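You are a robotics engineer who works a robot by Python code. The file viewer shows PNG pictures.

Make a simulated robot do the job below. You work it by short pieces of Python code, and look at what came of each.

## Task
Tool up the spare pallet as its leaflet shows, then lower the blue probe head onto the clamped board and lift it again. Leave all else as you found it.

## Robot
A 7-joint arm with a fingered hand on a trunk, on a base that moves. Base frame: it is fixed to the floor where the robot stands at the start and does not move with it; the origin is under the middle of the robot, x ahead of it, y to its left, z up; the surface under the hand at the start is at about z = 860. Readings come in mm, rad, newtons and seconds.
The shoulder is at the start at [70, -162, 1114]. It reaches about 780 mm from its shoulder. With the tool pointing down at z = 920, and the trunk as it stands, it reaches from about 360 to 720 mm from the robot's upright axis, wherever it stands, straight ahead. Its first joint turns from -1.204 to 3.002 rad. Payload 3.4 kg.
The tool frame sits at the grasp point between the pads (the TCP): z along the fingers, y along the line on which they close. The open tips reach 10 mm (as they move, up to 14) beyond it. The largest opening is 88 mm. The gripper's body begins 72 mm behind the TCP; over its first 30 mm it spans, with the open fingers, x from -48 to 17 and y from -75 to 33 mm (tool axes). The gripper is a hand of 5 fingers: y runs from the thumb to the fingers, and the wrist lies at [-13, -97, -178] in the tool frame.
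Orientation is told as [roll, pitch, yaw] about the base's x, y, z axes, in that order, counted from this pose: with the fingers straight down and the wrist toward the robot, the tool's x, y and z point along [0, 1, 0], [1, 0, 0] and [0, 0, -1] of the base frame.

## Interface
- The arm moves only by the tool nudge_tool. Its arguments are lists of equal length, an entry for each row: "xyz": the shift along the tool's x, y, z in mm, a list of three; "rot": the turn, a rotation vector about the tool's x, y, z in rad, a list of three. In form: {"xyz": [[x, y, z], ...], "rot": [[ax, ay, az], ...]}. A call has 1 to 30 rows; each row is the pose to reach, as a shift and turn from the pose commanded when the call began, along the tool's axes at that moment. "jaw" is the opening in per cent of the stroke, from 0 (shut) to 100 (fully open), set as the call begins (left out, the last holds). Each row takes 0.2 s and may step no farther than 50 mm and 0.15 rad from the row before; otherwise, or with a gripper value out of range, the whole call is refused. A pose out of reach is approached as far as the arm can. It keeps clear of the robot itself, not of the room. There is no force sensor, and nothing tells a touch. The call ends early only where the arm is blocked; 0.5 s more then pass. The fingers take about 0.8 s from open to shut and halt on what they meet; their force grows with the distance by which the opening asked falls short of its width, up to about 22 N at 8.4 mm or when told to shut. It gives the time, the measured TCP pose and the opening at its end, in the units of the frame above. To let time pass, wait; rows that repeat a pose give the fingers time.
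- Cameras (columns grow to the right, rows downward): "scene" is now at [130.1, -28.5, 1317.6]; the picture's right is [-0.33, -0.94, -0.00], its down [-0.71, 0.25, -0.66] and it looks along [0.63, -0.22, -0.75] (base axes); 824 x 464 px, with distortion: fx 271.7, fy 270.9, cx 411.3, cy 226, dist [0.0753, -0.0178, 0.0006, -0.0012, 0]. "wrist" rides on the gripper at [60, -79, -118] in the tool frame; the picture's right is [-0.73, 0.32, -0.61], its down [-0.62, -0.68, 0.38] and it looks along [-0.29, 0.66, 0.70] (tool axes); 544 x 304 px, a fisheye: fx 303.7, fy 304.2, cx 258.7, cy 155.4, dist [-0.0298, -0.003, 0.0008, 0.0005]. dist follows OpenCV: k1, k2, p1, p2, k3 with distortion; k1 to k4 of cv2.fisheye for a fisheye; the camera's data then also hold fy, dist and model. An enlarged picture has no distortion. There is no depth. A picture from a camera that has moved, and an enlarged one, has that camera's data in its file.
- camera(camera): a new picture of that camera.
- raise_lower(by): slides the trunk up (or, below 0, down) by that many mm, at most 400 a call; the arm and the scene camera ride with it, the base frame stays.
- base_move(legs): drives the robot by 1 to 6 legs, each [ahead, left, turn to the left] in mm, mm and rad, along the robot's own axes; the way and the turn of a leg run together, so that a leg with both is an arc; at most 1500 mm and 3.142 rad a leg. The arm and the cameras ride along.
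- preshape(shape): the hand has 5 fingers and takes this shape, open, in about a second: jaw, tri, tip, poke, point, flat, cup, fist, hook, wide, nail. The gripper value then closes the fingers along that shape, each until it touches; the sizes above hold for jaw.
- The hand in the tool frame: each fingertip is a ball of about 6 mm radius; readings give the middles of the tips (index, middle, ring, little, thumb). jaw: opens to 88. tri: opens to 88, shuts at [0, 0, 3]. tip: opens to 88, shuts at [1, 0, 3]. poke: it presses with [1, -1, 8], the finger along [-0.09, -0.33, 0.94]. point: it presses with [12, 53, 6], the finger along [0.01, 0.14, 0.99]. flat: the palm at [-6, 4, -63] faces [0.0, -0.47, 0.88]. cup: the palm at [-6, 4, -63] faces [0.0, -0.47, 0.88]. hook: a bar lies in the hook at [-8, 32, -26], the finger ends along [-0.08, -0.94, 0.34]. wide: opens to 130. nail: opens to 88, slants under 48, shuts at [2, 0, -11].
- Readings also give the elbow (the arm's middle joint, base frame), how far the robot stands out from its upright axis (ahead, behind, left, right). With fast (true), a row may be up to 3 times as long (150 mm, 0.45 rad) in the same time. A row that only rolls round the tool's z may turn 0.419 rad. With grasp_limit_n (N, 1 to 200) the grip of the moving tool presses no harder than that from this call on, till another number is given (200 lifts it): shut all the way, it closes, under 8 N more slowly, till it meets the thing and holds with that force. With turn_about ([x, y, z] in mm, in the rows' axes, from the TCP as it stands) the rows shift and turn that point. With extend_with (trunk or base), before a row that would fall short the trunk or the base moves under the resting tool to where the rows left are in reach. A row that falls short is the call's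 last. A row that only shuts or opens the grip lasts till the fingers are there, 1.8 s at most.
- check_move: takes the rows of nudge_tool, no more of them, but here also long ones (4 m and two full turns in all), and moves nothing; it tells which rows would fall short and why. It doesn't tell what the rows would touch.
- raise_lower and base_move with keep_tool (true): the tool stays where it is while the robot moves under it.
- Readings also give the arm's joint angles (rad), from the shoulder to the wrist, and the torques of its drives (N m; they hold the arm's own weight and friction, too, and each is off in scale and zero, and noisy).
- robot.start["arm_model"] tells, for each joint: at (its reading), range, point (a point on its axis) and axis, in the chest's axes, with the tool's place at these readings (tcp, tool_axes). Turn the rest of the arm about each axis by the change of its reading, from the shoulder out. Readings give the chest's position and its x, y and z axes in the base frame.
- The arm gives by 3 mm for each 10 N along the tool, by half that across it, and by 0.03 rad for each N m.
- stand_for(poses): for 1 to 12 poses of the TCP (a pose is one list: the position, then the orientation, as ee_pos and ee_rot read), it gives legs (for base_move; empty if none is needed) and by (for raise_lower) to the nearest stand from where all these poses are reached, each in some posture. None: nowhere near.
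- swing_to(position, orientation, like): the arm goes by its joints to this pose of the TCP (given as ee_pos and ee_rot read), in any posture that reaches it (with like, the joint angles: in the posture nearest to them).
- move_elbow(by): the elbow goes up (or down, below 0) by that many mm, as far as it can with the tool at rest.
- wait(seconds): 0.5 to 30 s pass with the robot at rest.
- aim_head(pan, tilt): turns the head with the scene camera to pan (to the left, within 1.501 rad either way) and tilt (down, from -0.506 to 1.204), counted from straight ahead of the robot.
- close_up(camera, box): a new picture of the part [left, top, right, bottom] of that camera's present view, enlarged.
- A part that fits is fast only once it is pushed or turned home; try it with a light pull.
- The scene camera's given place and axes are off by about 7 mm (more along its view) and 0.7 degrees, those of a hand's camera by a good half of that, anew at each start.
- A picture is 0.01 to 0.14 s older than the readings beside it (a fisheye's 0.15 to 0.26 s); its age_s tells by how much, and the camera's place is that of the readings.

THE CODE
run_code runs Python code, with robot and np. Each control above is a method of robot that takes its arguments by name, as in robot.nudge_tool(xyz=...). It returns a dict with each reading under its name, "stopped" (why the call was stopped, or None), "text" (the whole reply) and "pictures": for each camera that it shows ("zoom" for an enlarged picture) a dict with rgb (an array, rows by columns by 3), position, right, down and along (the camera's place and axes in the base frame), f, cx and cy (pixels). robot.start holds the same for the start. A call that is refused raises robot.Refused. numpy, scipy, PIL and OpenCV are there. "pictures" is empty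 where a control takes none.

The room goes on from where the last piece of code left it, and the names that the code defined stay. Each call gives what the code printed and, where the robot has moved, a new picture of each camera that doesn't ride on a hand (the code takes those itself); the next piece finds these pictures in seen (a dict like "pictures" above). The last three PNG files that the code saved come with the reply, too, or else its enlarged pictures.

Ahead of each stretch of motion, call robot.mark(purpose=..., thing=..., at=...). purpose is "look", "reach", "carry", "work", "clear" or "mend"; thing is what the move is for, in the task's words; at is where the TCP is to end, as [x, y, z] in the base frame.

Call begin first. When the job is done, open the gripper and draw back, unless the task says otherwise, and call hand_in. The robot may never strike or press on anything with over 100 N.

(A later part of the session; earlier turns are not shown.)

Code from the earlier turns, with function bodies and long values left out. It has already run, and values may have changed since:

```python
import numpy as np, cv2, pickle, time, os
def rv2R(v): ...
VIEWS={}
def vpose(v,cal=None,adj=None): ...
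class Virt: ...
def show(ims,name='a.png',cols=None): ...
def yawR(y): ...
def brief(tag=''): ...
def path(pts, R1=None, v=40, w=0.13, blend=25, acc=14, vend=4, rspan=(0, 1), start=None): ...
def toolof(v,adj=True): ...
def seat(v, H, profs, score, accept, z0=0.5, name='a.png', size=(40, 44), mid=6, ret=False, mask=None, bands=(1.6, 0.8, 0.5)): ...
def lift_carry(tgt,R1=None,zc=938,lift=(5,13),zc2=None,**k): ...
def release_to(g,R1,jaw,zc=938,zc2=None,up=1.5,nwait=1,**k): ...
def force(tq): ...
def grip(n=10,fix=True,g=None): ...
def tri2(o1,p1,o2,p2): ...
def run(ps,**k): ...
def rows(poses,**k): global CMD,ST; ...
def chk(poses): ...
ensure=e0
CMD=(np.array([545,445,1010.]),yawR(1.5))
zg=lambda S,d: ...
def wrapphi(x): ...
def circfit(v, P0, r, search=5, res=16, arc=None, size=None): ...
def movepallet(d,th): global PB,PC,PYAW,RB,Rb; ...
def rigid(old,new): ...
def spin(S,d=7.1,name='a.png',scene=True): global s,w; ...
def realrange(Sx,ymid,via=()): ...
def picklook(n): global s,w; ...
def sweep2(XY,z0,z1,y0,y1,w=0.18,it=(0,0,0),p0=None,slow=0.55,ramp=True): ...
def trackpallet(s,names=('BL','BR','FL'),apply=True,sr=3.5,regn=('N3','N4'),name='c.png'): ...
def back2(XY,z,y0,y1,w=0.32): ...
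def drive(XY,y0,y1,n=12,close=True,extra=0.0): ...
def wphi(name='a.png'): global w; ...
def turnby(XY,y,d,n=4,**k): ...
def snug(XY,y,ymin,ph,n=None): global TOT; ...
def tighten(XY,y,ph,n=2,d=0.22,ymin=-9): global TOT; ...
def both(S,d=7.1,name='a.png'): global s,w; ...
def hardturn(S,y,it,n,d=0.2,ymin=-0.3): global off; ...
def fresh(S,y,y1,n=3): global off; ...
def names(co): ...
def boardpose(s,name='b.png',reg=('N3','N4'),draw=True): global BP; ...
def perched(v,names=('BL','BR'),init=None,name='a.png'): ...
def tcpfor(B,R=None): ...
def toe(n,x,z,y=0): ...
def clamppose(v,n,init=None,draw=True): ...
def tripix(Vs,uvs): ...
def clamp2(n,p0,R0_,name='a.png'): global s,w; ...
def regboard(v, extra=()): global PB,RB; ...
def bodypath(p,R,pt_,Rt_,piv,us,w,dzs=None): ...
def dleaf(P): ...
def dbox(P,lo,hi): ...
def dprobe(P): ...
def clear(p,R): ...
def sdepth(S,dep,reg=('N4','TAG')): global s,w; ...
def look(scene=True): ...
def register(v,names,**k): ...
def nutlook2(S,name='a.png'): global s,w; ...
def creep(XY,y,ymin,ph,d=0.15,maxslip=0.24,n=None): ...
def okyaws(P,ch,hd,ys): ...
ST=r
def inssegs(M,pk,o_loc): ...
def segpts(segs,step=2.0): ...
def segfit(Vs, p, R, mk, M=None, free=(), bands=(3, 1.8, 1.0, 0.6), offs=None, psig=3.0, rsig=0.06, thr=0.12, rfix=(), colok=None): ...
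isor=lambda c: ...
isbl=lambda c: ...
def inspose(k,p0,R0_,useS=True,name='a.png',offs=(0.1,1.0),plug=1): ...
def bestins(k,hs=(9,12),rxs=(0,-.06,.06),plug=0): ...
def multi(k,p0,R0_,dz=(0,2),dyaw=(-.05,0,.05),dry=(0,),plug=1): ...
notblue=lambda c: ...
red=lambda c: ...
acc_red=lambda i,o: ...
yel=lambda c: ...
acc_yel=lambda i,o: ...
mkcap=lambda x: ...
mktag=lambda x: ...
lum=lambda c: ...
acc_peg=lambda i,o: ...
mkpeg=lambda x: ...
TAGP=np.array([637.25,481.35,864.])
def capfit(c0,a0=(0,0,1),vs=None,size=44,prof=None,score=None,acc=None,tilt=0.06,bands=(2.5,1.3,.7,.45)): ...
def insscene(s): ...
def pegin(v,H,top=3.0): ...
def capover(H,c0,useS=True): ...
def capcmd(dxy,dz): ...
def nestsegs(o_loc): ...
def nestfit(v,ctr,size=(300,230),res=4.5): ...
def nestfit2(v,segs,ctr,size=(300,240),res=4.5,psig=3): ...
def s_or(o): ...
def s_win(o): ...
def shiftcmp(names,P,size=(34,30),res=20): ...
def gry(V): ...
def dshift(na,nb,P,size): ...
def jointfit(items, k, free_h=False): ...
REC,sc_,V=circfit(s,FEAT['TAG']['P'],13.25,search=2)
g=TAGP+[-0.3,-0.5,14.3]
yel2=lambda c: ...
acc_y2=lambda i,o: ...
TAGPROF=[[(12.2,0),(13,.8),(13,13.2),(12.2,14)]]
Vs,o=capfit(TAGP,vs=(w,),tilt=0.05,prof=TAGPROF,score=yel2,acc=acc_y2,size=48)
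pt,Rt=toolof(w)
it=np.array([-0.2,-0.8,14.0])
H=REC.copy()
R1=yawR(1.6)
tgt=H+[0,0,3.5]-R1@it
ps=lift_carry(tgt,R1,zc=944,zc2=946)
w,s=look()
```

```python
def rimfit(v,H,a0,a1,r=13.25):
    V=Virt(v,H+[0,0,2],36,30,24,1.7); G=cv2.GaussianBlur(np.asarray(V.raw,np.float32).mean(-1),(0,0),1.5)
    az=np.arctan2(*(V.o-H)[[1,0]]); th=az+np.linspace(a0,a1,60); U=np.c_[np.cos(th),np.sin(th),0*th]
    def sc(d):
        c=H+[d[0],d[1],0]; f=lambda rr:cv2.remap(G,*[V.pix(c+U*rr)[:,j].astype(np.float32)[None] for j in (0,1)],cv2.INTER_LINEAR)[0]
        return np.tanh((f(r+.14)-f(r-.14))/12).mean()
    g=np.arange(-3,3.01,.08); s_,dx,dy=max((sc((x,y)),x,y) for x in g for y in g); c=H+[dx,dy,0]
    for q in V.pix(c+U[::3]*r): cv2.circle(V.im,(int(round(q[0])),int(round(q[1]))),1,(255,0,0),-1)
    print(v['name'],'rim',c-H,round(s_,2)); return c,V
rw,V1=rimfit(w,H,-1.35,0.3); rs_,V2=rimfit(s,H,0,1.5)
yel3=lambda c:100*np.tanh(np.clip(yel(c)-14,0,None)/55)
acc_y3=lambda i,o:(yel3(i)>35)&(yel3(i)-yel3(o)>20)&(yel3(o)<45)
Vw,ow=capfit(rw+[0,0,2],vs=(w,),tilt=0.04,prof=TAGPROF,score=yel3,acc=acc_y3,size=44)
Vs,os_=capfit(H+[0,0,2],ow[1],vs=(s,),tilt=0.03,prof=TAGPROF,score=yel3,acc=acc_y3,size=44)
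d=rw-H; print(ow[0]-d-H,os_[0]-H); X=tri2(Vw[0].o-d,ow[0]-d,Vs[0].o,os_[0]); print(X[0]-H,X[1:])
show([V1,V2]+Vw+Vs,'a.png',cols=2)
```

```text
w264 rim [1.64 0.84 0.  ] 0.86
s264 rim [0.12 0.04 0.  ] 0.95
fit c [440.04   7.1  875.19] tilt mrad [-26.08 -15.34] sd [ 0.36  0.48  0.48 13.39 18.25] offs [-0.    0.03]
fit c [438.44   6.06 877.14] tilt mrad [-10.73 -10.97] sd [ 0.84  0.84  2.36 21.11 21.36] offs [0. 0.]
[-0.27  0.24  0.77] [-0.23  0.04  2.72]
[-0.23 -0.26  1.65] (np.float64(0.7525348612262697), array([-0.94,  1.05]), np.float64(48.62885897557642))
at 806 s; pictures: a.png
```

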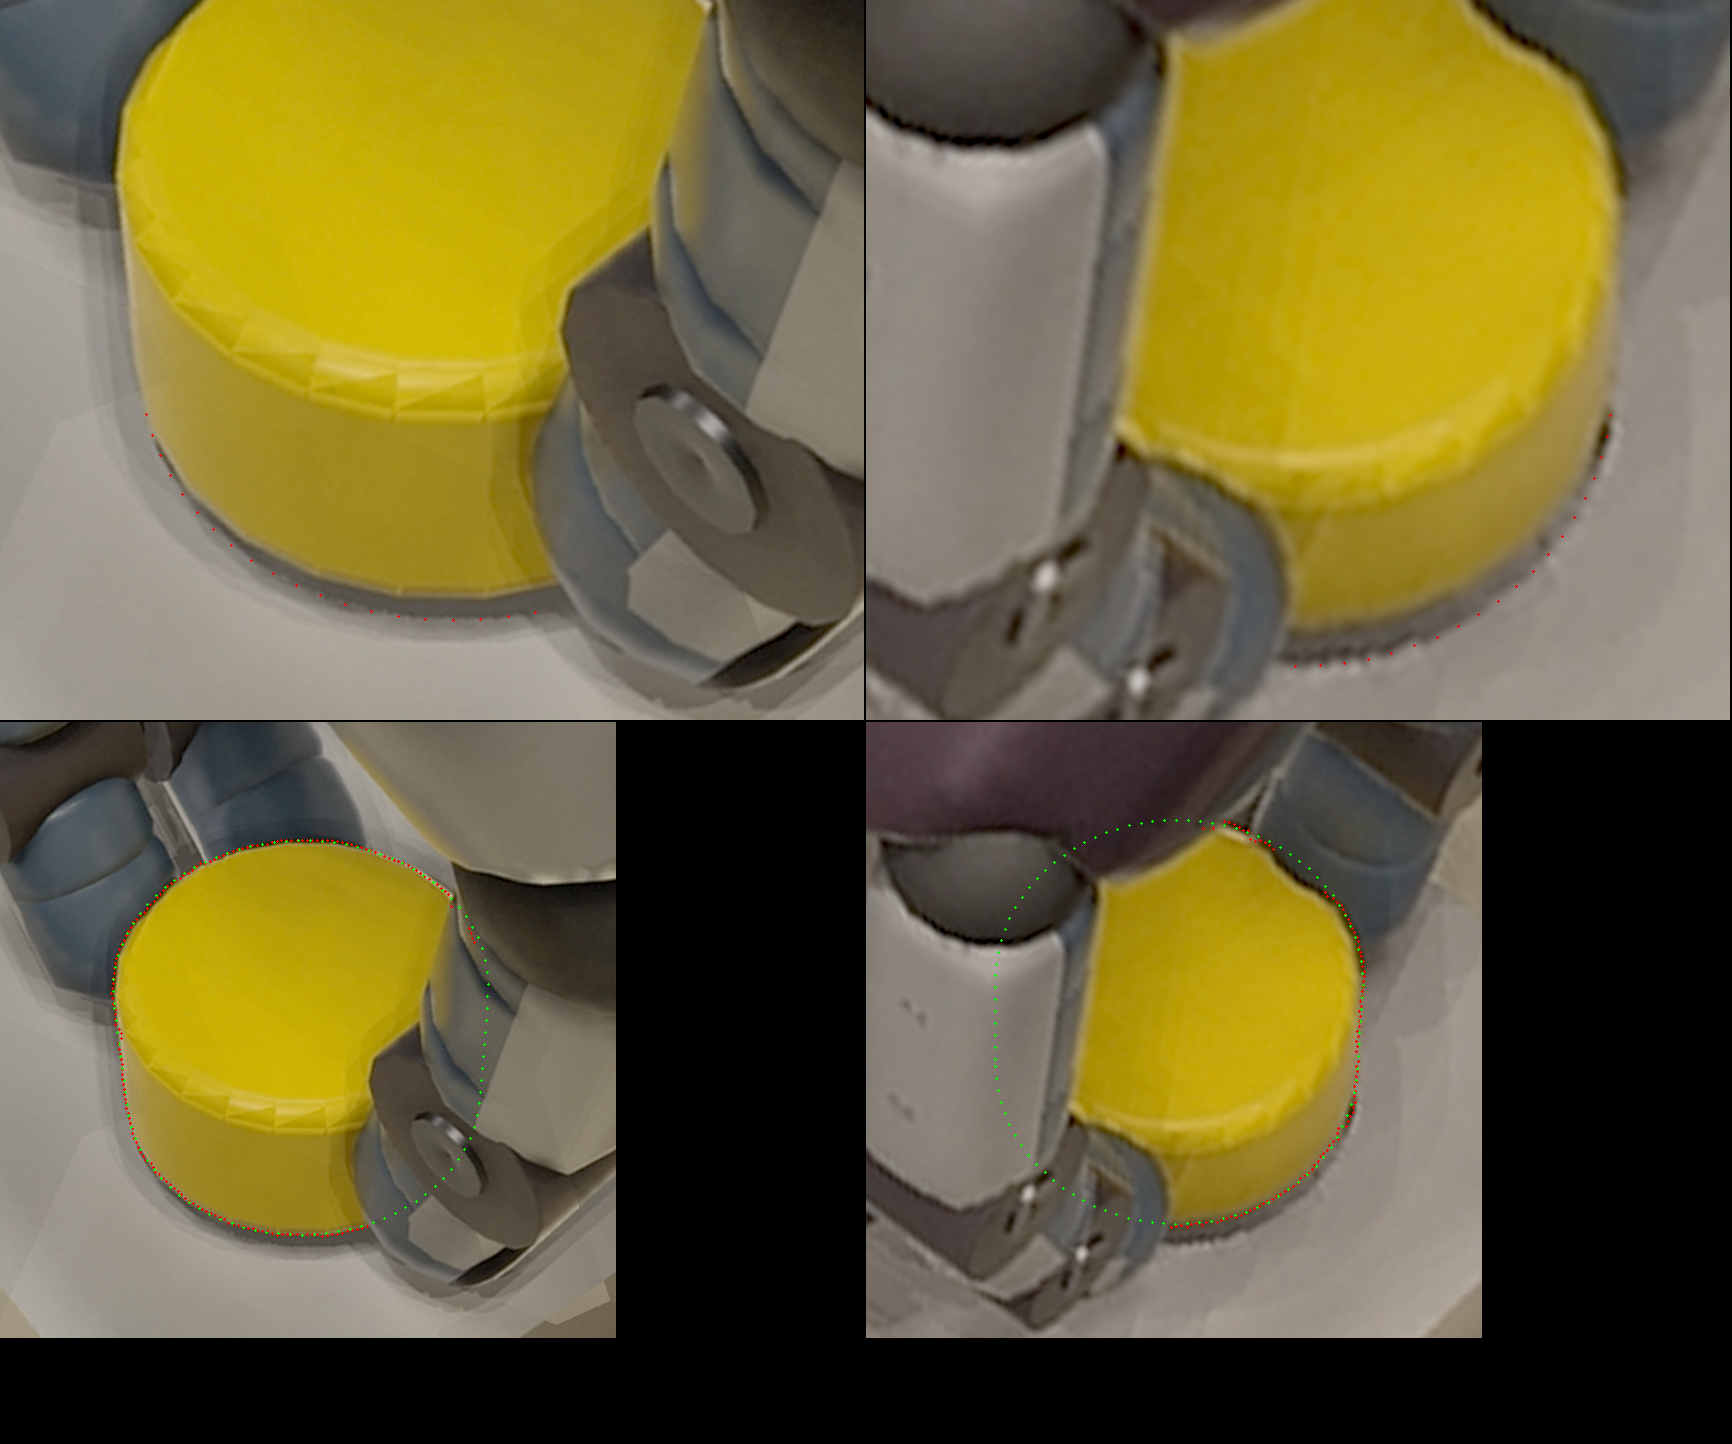

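```python
tq=np.array(ST['joint torques'])
R1=rv2R([-0.008,0.012,0])@CMD[1]; base=CMD[0]+CMD[1]@it; dd=[0.4,0.05]
rows([capcmd(dd,z) for z in (-0.6,-1.8,-3.2,-4.6,-5.6)]); brief('in'); print(force(tq))
w,s=look(); register(s,[])
Vw,ow=capfit(H+[0,0,-2.5],vs=(w,),tilt=0.04,prof=TAGPROF,score=yel3,acc=acc_y3,size=44)
TOP=[[(13,6),(13,13.2),(12.2,14)]]
V=seat(s,H,TOP,yel3,acc_y3,z0=-2.5,name=None,mid=8,size=(44,44))
show(Vw+[V],'a.png')
```

```text
in t 806.8 pos [439.4   6.7 886.4] rot [0.007, 0.006, 1.598] err [ 0.39 -0.27  0.09] rerr [ 1.79 -5.18 -2.01] w 17.2 
[ 0.56 -0.06 -1.73]
fit c [442.05   9.55 870.37] tilt mrad [-33.12 -10.77] sd [ 0.35  0.49  0.48 14.14 19.1 ] offs [ 0.01 -0.01]
s265 height over H -4.30  sideways -0.36
at 807 s; pictures: scene, a.png
```

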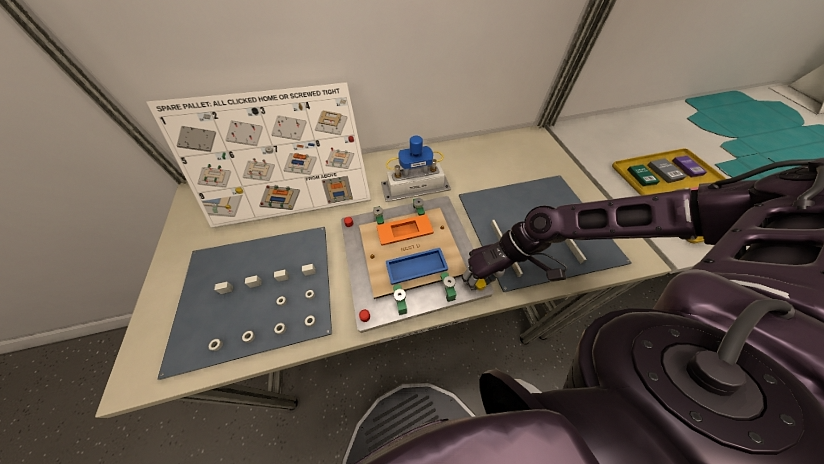

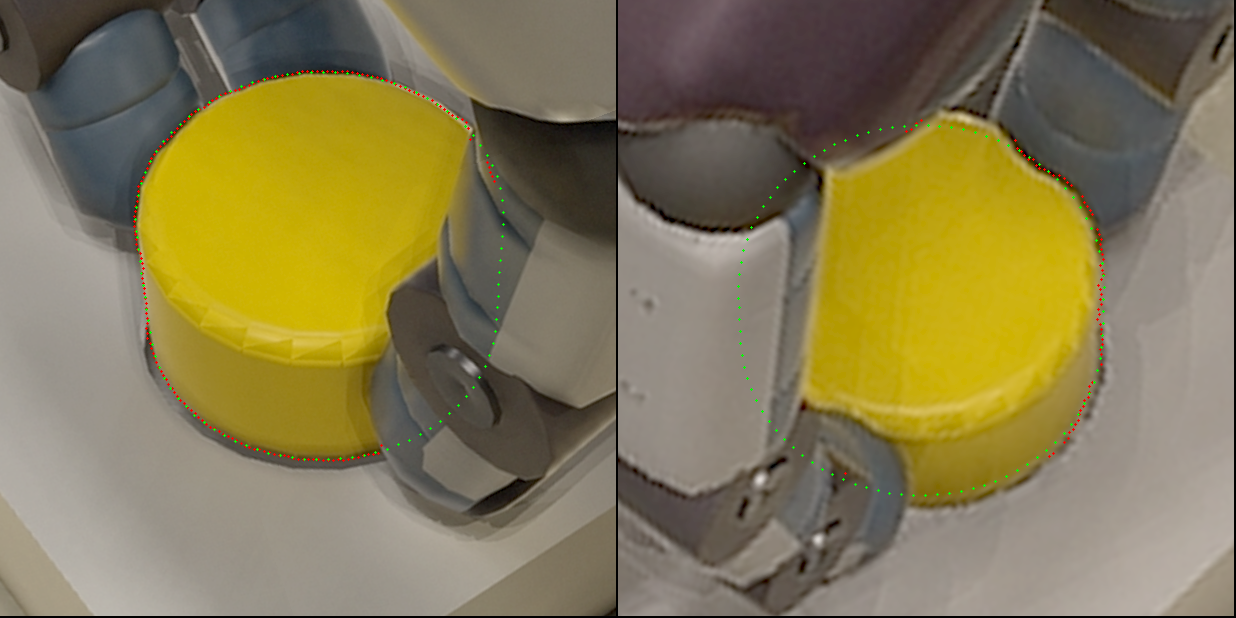

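```python
rw,V1=rimfit(w,H,-1.5,0.3); rs_,V2=rimfit(s,H,0,1.5)
Vw,ow=capfit(rw+[0,0,-1],vs=(w,),tilt=0.08,prof=TAGPROF,score=yel3,acc=acc_y3,size=44)
Vs,os_=capfit(H+[0,0,-1],ow[1],vs=(s,),tilt=0.06,prof=TAGPROF,score=yel3,acc=acc_y3,size=44,bands=(1.4,.8,.5))
d=rw-H; print(ow[0]-d-H,os_[0]-H); X=tri2(Vw[0].o-d,ow[0]-d,Vs[0].o,os_[0]); print(X[0]-H,X[1:]); pt,Rt=toolof(w); print(Rt.T@(ow[0]-pt))
v=VIEWS['w264']; pt,Rt=toolof(v); print(Rt.T@(np.array([440.04,7.1,875.19])-pt))
show([V1,V2]+Vw+Vs,'a.png',cols=2)
```

```text
w265 rim [1.8  0.84 0.  ] 0.89
s265 rim [0.12 0.12 0.  ] 0.95
fit c [442.16   9.73 870.22] tilt mrad [-39.52 -19.12] sd [ 0.35  0.48  0.46 14.88 20.84] offs [0.   0.01]
fit c [439.31   6.34 872.66] tilt mrad [-14.78  -1.95] sd [ 0.77  0.81  2.12 33.13 36.24] offs [0. 0.]
[ 1.69  2.87 -4.2 ] [ 0.64  0.32 -1.76]
[ 0.29  0.65 -0.76] (np.float64(0.049482919136946316), array([-4.33, -1.11]), np.float64(48.270012823213484))
[-1.42  2.23 16.21]
[-1.25  2.15 16.25]
at 807 s; pictures: a.png
```

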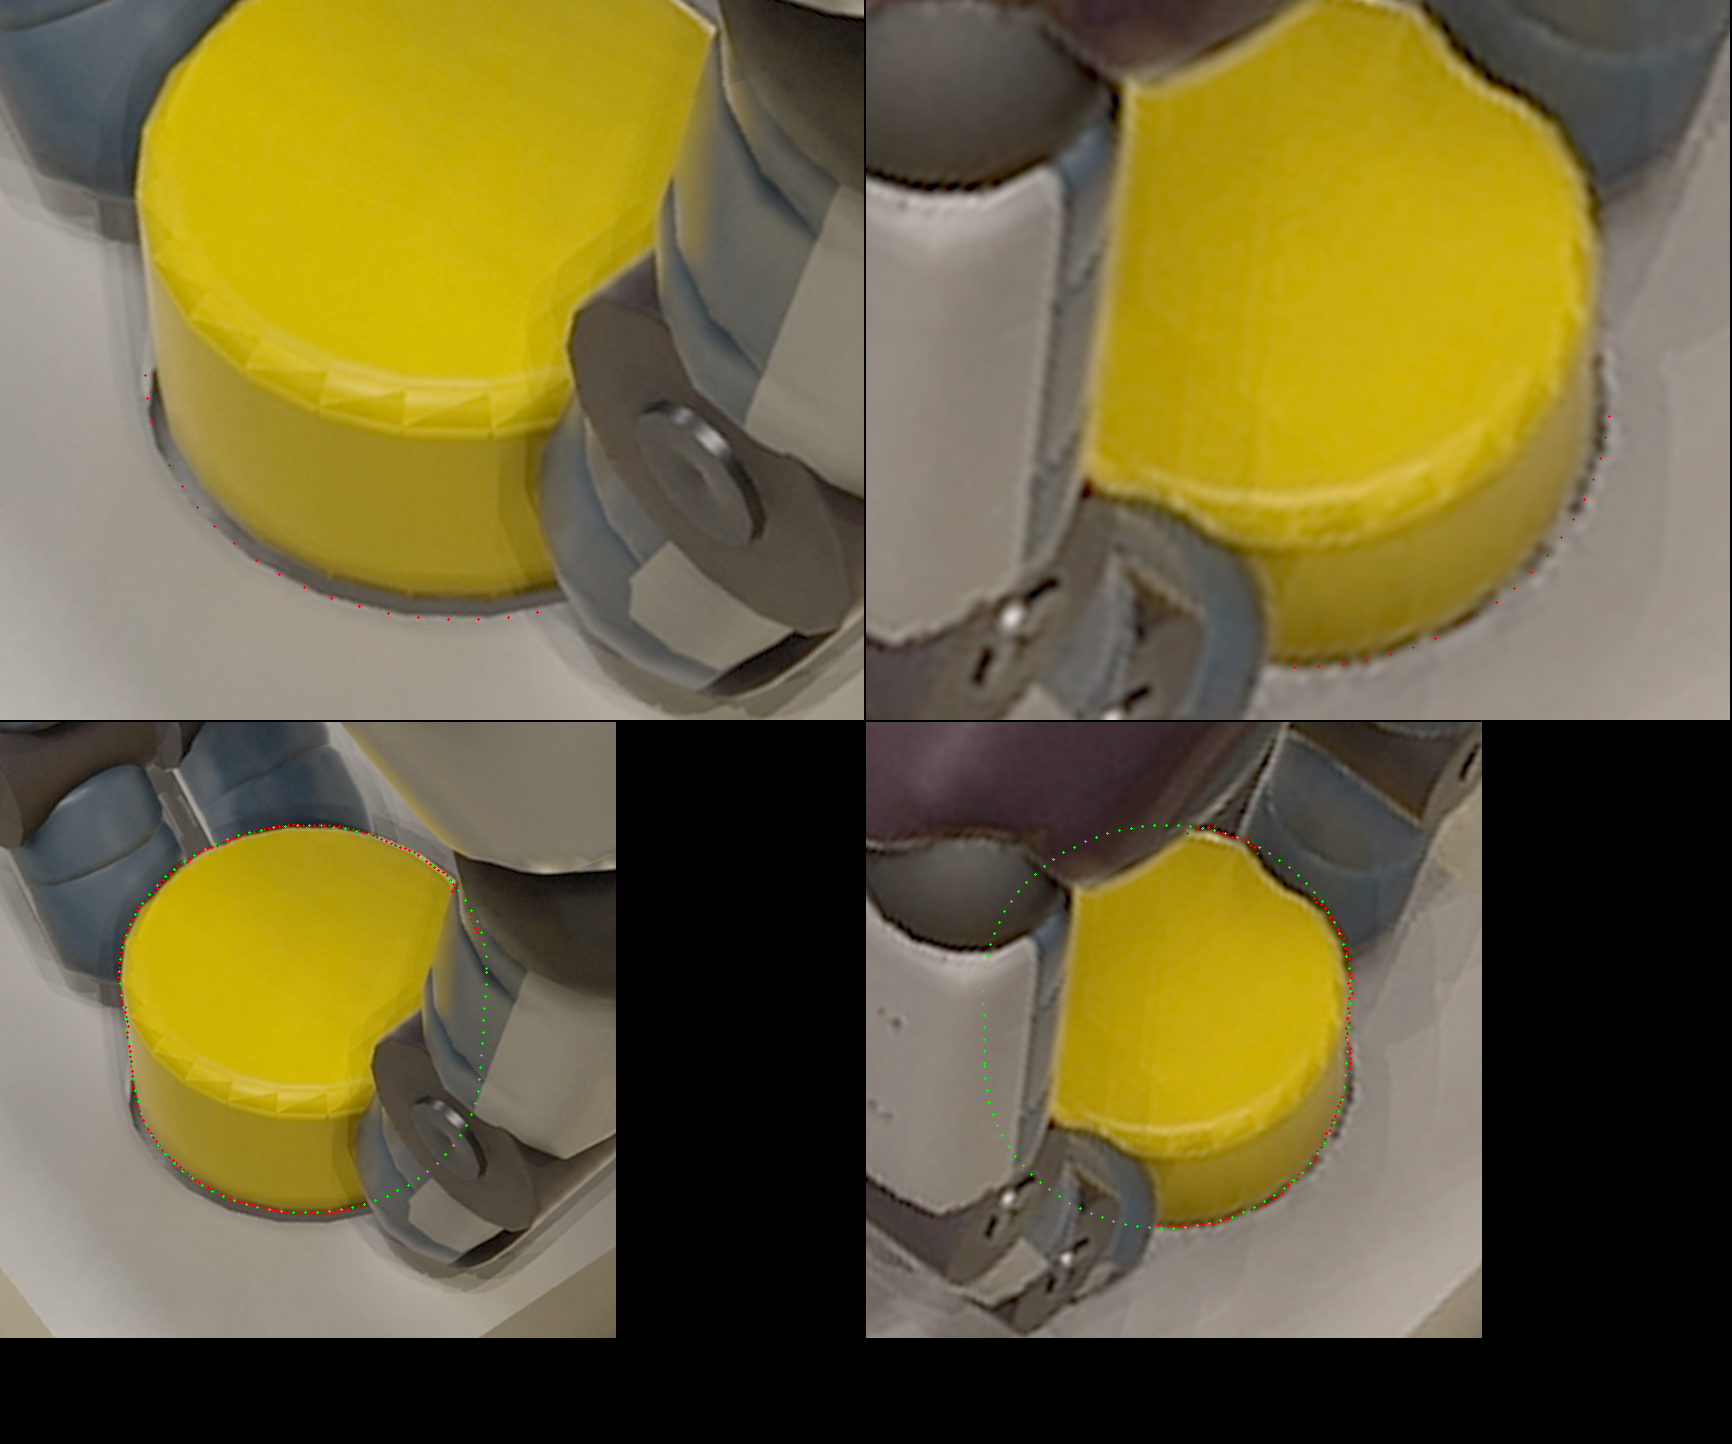

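```python
c=CMD[0].copy()
rows([(c+[-0.4,-0.7,0],CMD[1]),(c+[-0.4,-0.7,-1],CMD[1]),(c+[-0.4,-0.7,-2],CMD[1])]); brief('in'); print(force(tq))
w,s=look(); register(s,[])
rw,V1=rimfit(w,H,-1.5,0.3); rs_,V2=rimfit(s,H,0,1.5)
Vw,ow=capfit(rw+[0,0,-2],vs=(w,),tilt=0.08,prof=TAGPROF,score=yel3,acc=acc_y3,size=44)
Vs,os_=capfit(H+[0,0,-2],ow[1],vs=(s,),tilt=0.06,prof=TAGPROF,score=yel3,acc=acc_y3,size=44,bands=(1.4,.8,.5))
d=rw-H; print(ow[0]-d-H,os_[0]-H); X=tri2(Vw[0].o-d,ow[0]-d,Vs[0].o,os_[0]); print(X[0]-H,X[1:]); pt,Rt=toolof(w); print(Rt.T@(ow[0]-pt))
show([V1,V2],'a.png',cols=2)
```

```text
in t 807.7 pos [439.4   6.8 886.1] rot [0.005, 0.006, 1.598] err [0.79 0.53 1.79] rerr [ 1.85 -7.18 -2.  ] w 17.6 
[ 1.73 -0.43 -8.27]
w266 rim [1.48 1.32 0.  ] 0.68
s266 rim [1.   1.32 0.  ] 0.27
fit c [442.12   9.71 869.66] tilt mrad [-30.19 -13.68] sd [ 0.36  0.48  0.46 14.86 19.71] offs [0.01 0.01]
fit c [439.82   5.49 870.65] tilt mrad [-11.64  15.78] sd [ 0.76  0.79  2.11 34.4  33.45] offs [0. 0.]
[ 1.98  2.38 -4.76] [ 1.15 -0.53 -3.77]
[ 0.47  0.22 -1.46] (np.float64(0.3443808203203628), array([-4.22, -2.52]), np.float64(48.23798556433002))
[-1.44  2.22 16.58]
at 808 s; pictures: scene, a.png
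```

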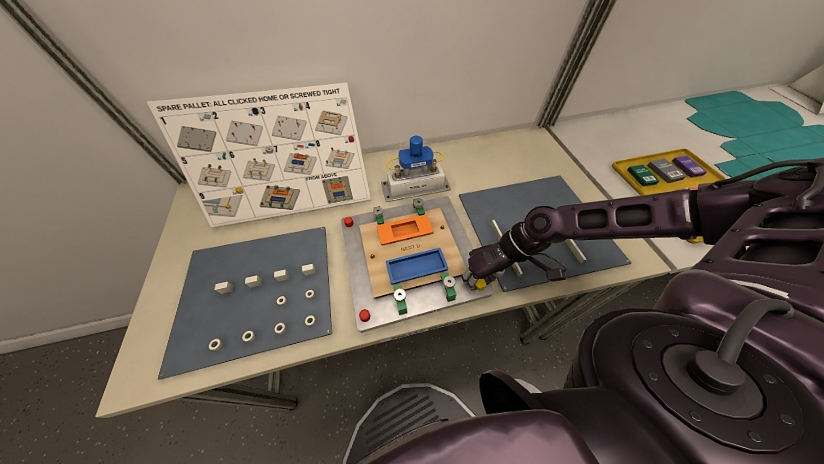

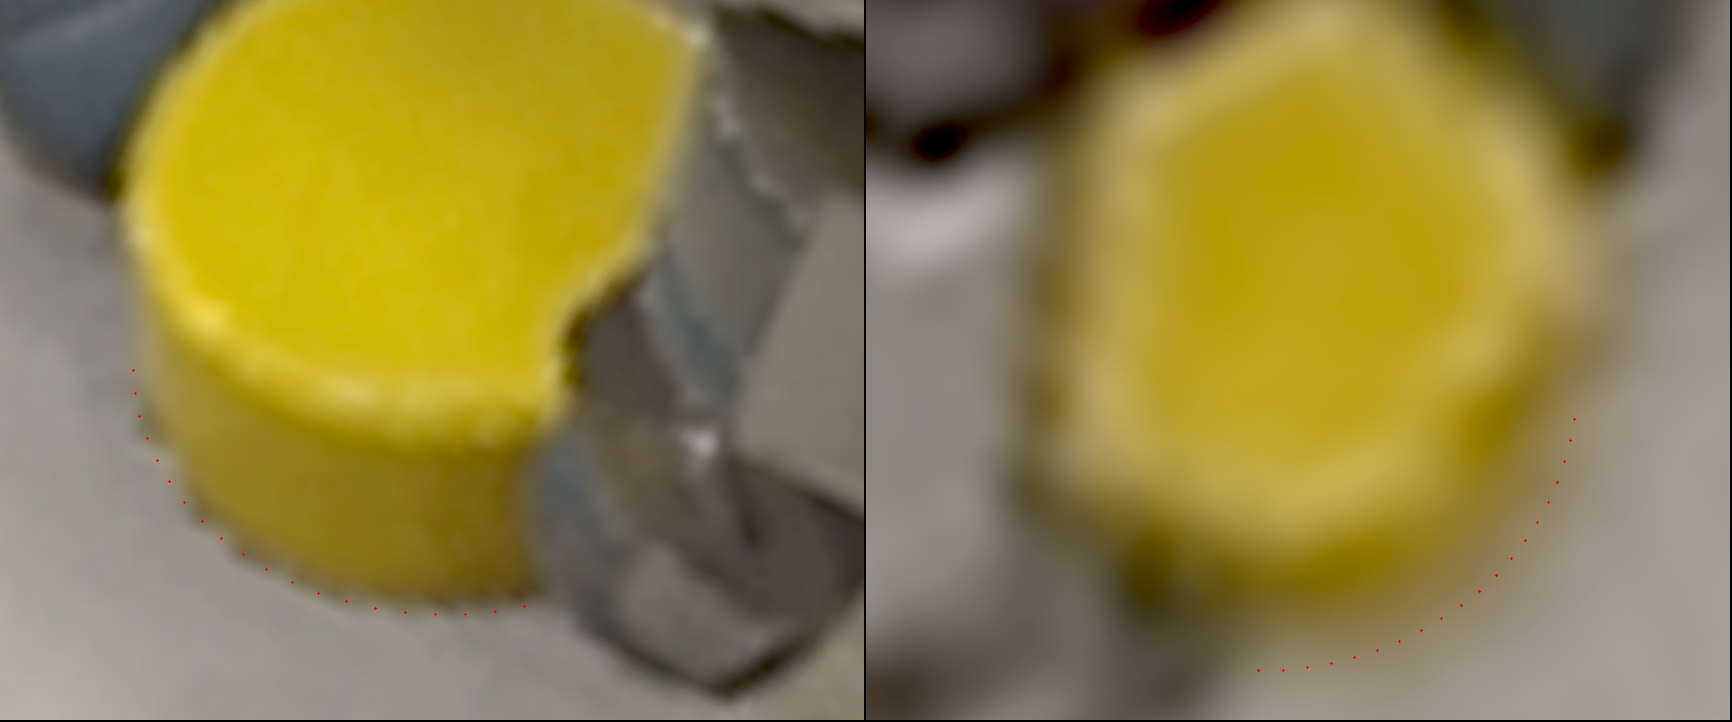

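```python
robot.mark(purpose='work',thing='press the yellow tag home',at=[438.5,6.6,897])
c=CMD[0].copy(); c[2]=0; R1=yawR(1.6); g=H-R1@[-0.3,-0.8,0]+[-0.3,0,0]; g[2]=0
rows([(c+[0,0,887],CMD[1]),(c+[0,0,888],CMD[1]),(c+[0,0,895],CMD[1]),(g+[0,0,904],R1)],jaw=40,grasp_limit_n=10); brief('up')
w,s=look(); register(s,[]); ensure(w,[H+[0,0,5]],22,4); ensure(s,[H+[0,0,5]],22,6); sT0=s; wT0=w
show([Virt(w,H+[0,0,5],44,44,18,1.6),Virt(s,H+[0,0,5],44,44,18,1.6)],'a.png')
```

```text
up t 808.9 pos [438.5   7.1 905.4] rot [-0.001, 0.0, 1.597] err [0.46 0.29 1.4 ] rerr [ 0.03 -1.   -3.  ] w 35.5
at 809 s; pictures: scene, a.png
```

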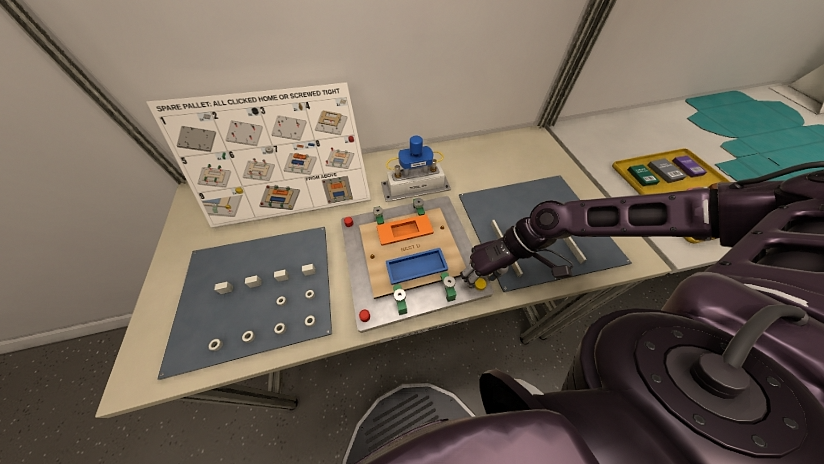

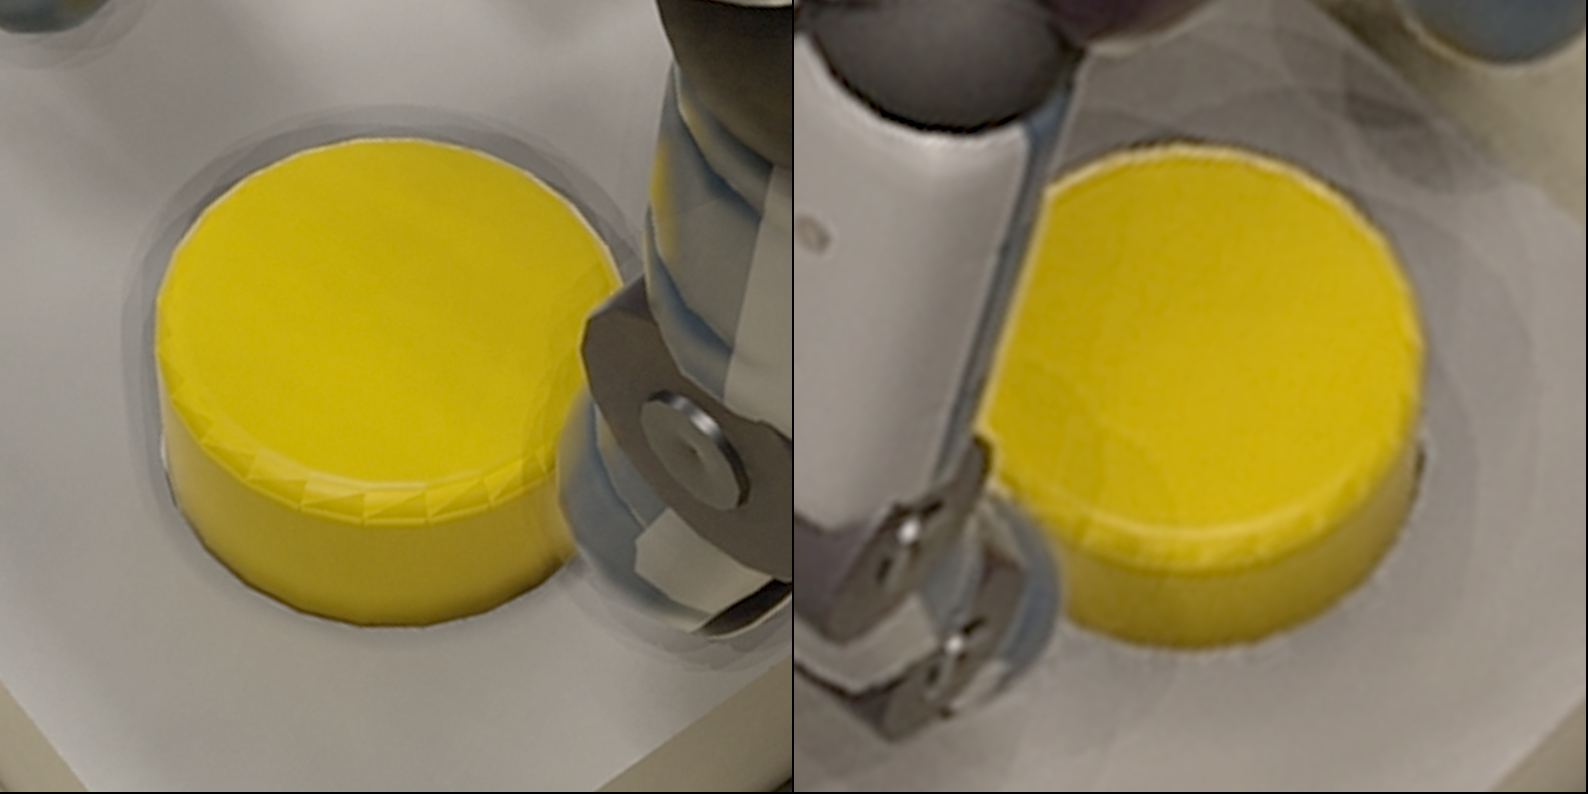

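```python
rows([CMD],jaw=0); tq=np.array(ST['joint torques'])
c=CMD[0].copy(); c[2]=0
rows([(c+[0,0,z],CMD[1]) for z in (899,895,892,889,887,885.5)]); brief('press'); print(force(tq),ST['fingertips'])
w,s=look(); register(s,[]); ensure(w,[H+[0,0,5]],22,4); ensure(s,[H+[0,0,5]],22,6); sT1=s; wT1=w
show([Virt(w,H+[0,0,5],44,44,18,1.6),Virt(s,H+[0,0,5],44,44,18,1.6)],'a.png')
```

```text
press t 812.8 pos [438.4   7.9 896.7] rot [-0.007, -0.003, 1.595] err [ 0.36  1.09 11.2 ] rerr [ 3.19 -6.92 -5.01] w 0.0 
[  0.4    1.1  -29.59] [[7.0, 2.2, 3.1], [-8.0, 0.1, 2.1], [-20.7, -3.8, -54.9], [-31.2, -5.0, -59.9], [0.4, -1.9, 1.9]]
at 813 s; pictures: scene, a.png
```

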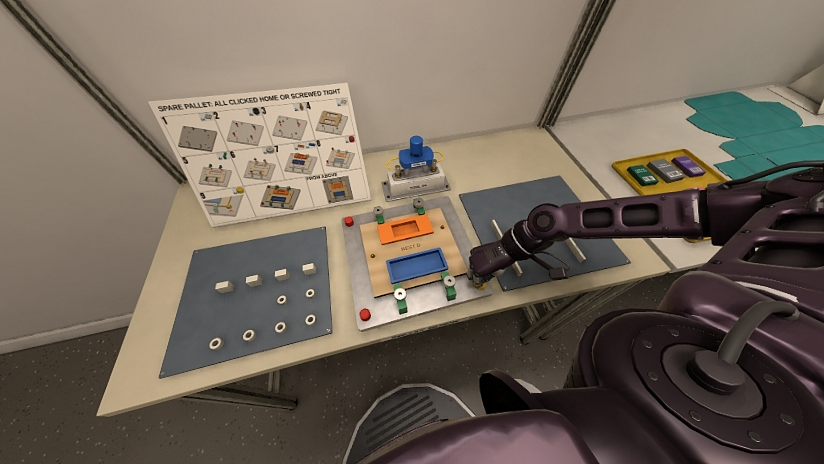

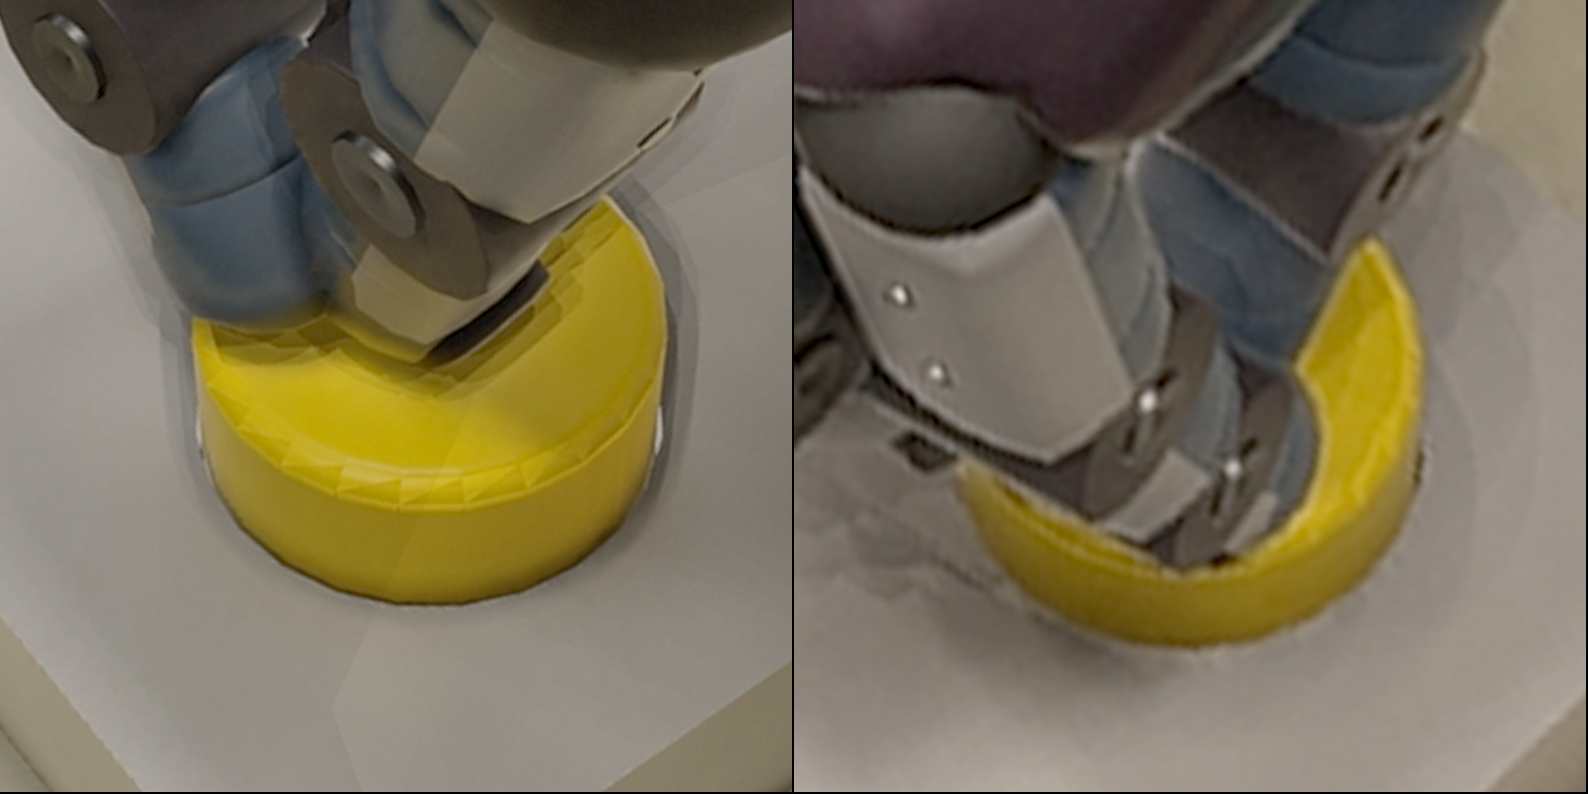

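```python
PK=np.array([785.7,86.7,950.])
ensure(s,[PK+[0,dy,dz] for dy in (-55,0,55) for dz in (-60,0,60)],35,6); sP=s
show([Virt(s,PK+[0,0,-8],230,200,7,1.5)],'a.png')
print([ (n,len(v['tiles'])) for n,v in VIEWS.items() if len(v['tiles'])>10][:80])
```

```text
[('s1', 25), ('w1', 42), ('s2', 14), ('w2', 30), ('w68', 12), ('w72', 12), ('w73', 12), ('w74', 12), ('w78', 12), ('w79', 12), ('w80', 12), ('w82', 12), ('w83', 12), ('w84', 12), ('w88', 14), ('w89', 12), ('w90', 12), ('w91', 12), ('w92', 12), ('w93', 12), ('w94', 12), ('w95', 12), ('w96', 12), ('w97', 12), ('w98', 12), ('w99', 18), ('w100', 12), ('w106', 12), ('w107', 12), ('w108', 12), ('w109', 12), ('w110', 12), ('w111', 12), ('w112', 12), ('w114', 12), ('w116', 12), ('w154', 14), ('w157', 12), ('w158', 12), ('w159', 12), ('w160', 12), ('w162', 12), ('w163', 12), ('w168', 12), ('w169', 12), ('w170', 12), ('w191', 12), ('w192', 12), ('w230', 14), ('w232', 16), ('w233', 16), ('w234', 16), ('w235', 16), ('w236', 12), ('w237', 16), ('w240', 25), ('w241', 16), ('w242', 16), ('w243', 16), ('w244', 12), ('w245', 16), ('w254', 11)]
at 813 s; pictures: a.png
```

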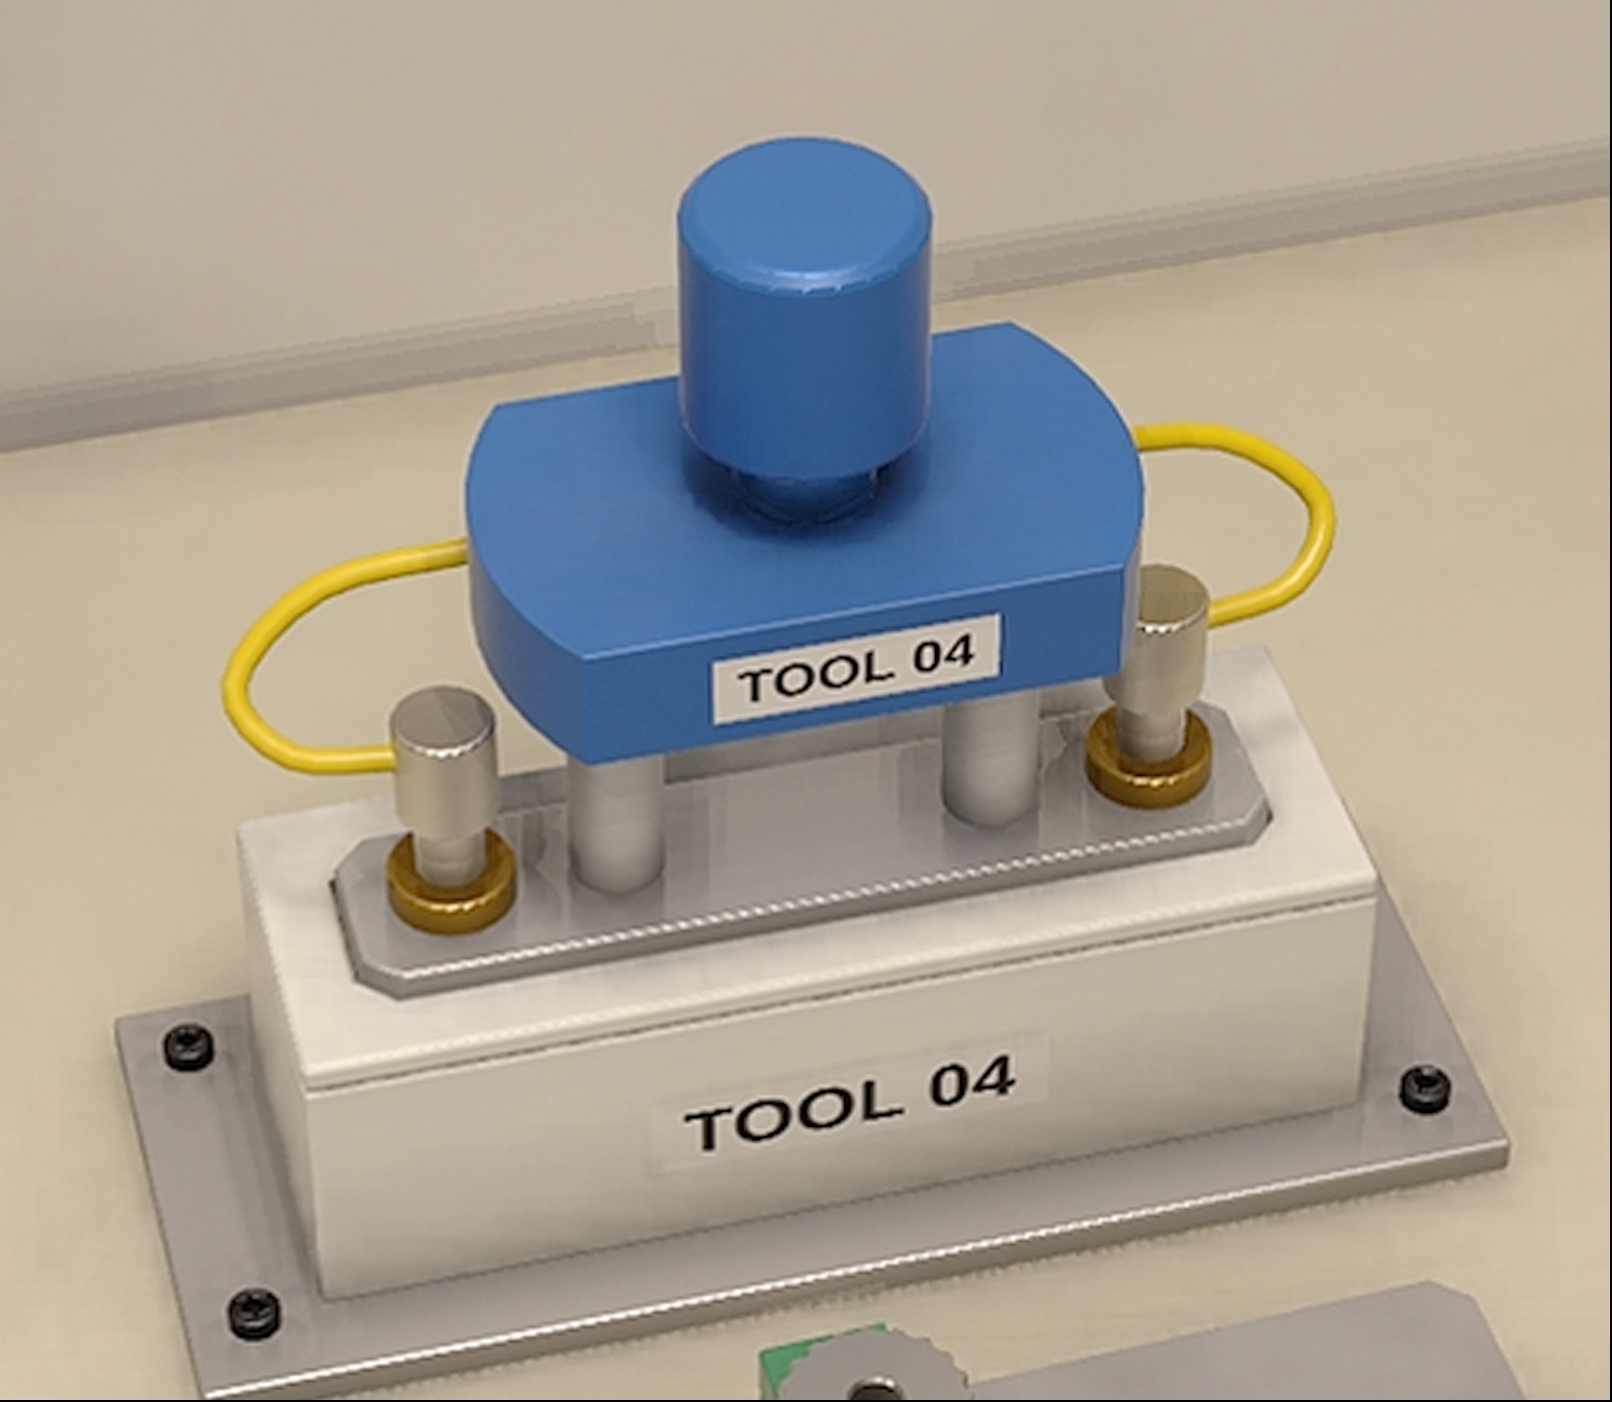

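```python
s132=VIEWS['s132']; print(vpose(s132)[0],vpose(sP)[0], vpose(VIEWS['s1'])[0], vpose(VIEWS['s2'])[0])
show([Virt(v,PK+[0,0,-8],200,190,4.5,1.5) for v in (VIEWS['s1'],VIEWS['s2'],s132,VIEWS['w240'])],'a.png',cols=2)
gK=np.array([785.7,86.7,1013.]); R1=yawR(0.05)
p1=path([[438.4,7,945],[700,66,1070],[gK[0],gK[1],1070],gK],R1,rspan=(0.08,0.8))
p2=[(gK+[0,0,80],R1),(np.array([554,145.7,1093.]),yawR(.08)),(np.array([554,145.7,1020.]),yawR(.08))]
print(len(p1),chk(p1+p2)[:300])
```

```text
[ 216.1   317.33 1462.37] [ 214.81  206.13 1465.68] [ 132.05   53.53 1328.3 ] [ 203.47  440.27 1318.57]
23 every row is in reach
fingertips at the last pose, as now bent (base frame): [[556.0, 153.0, 1017.0], [555.0, 138.0, 1018.0], [552.0, 125.0, 1074.0], [552.0, 115.0, 1079.0], [552.0, 147.0, 1018.0]]
at 813 s; pictures: scene, a.png
```

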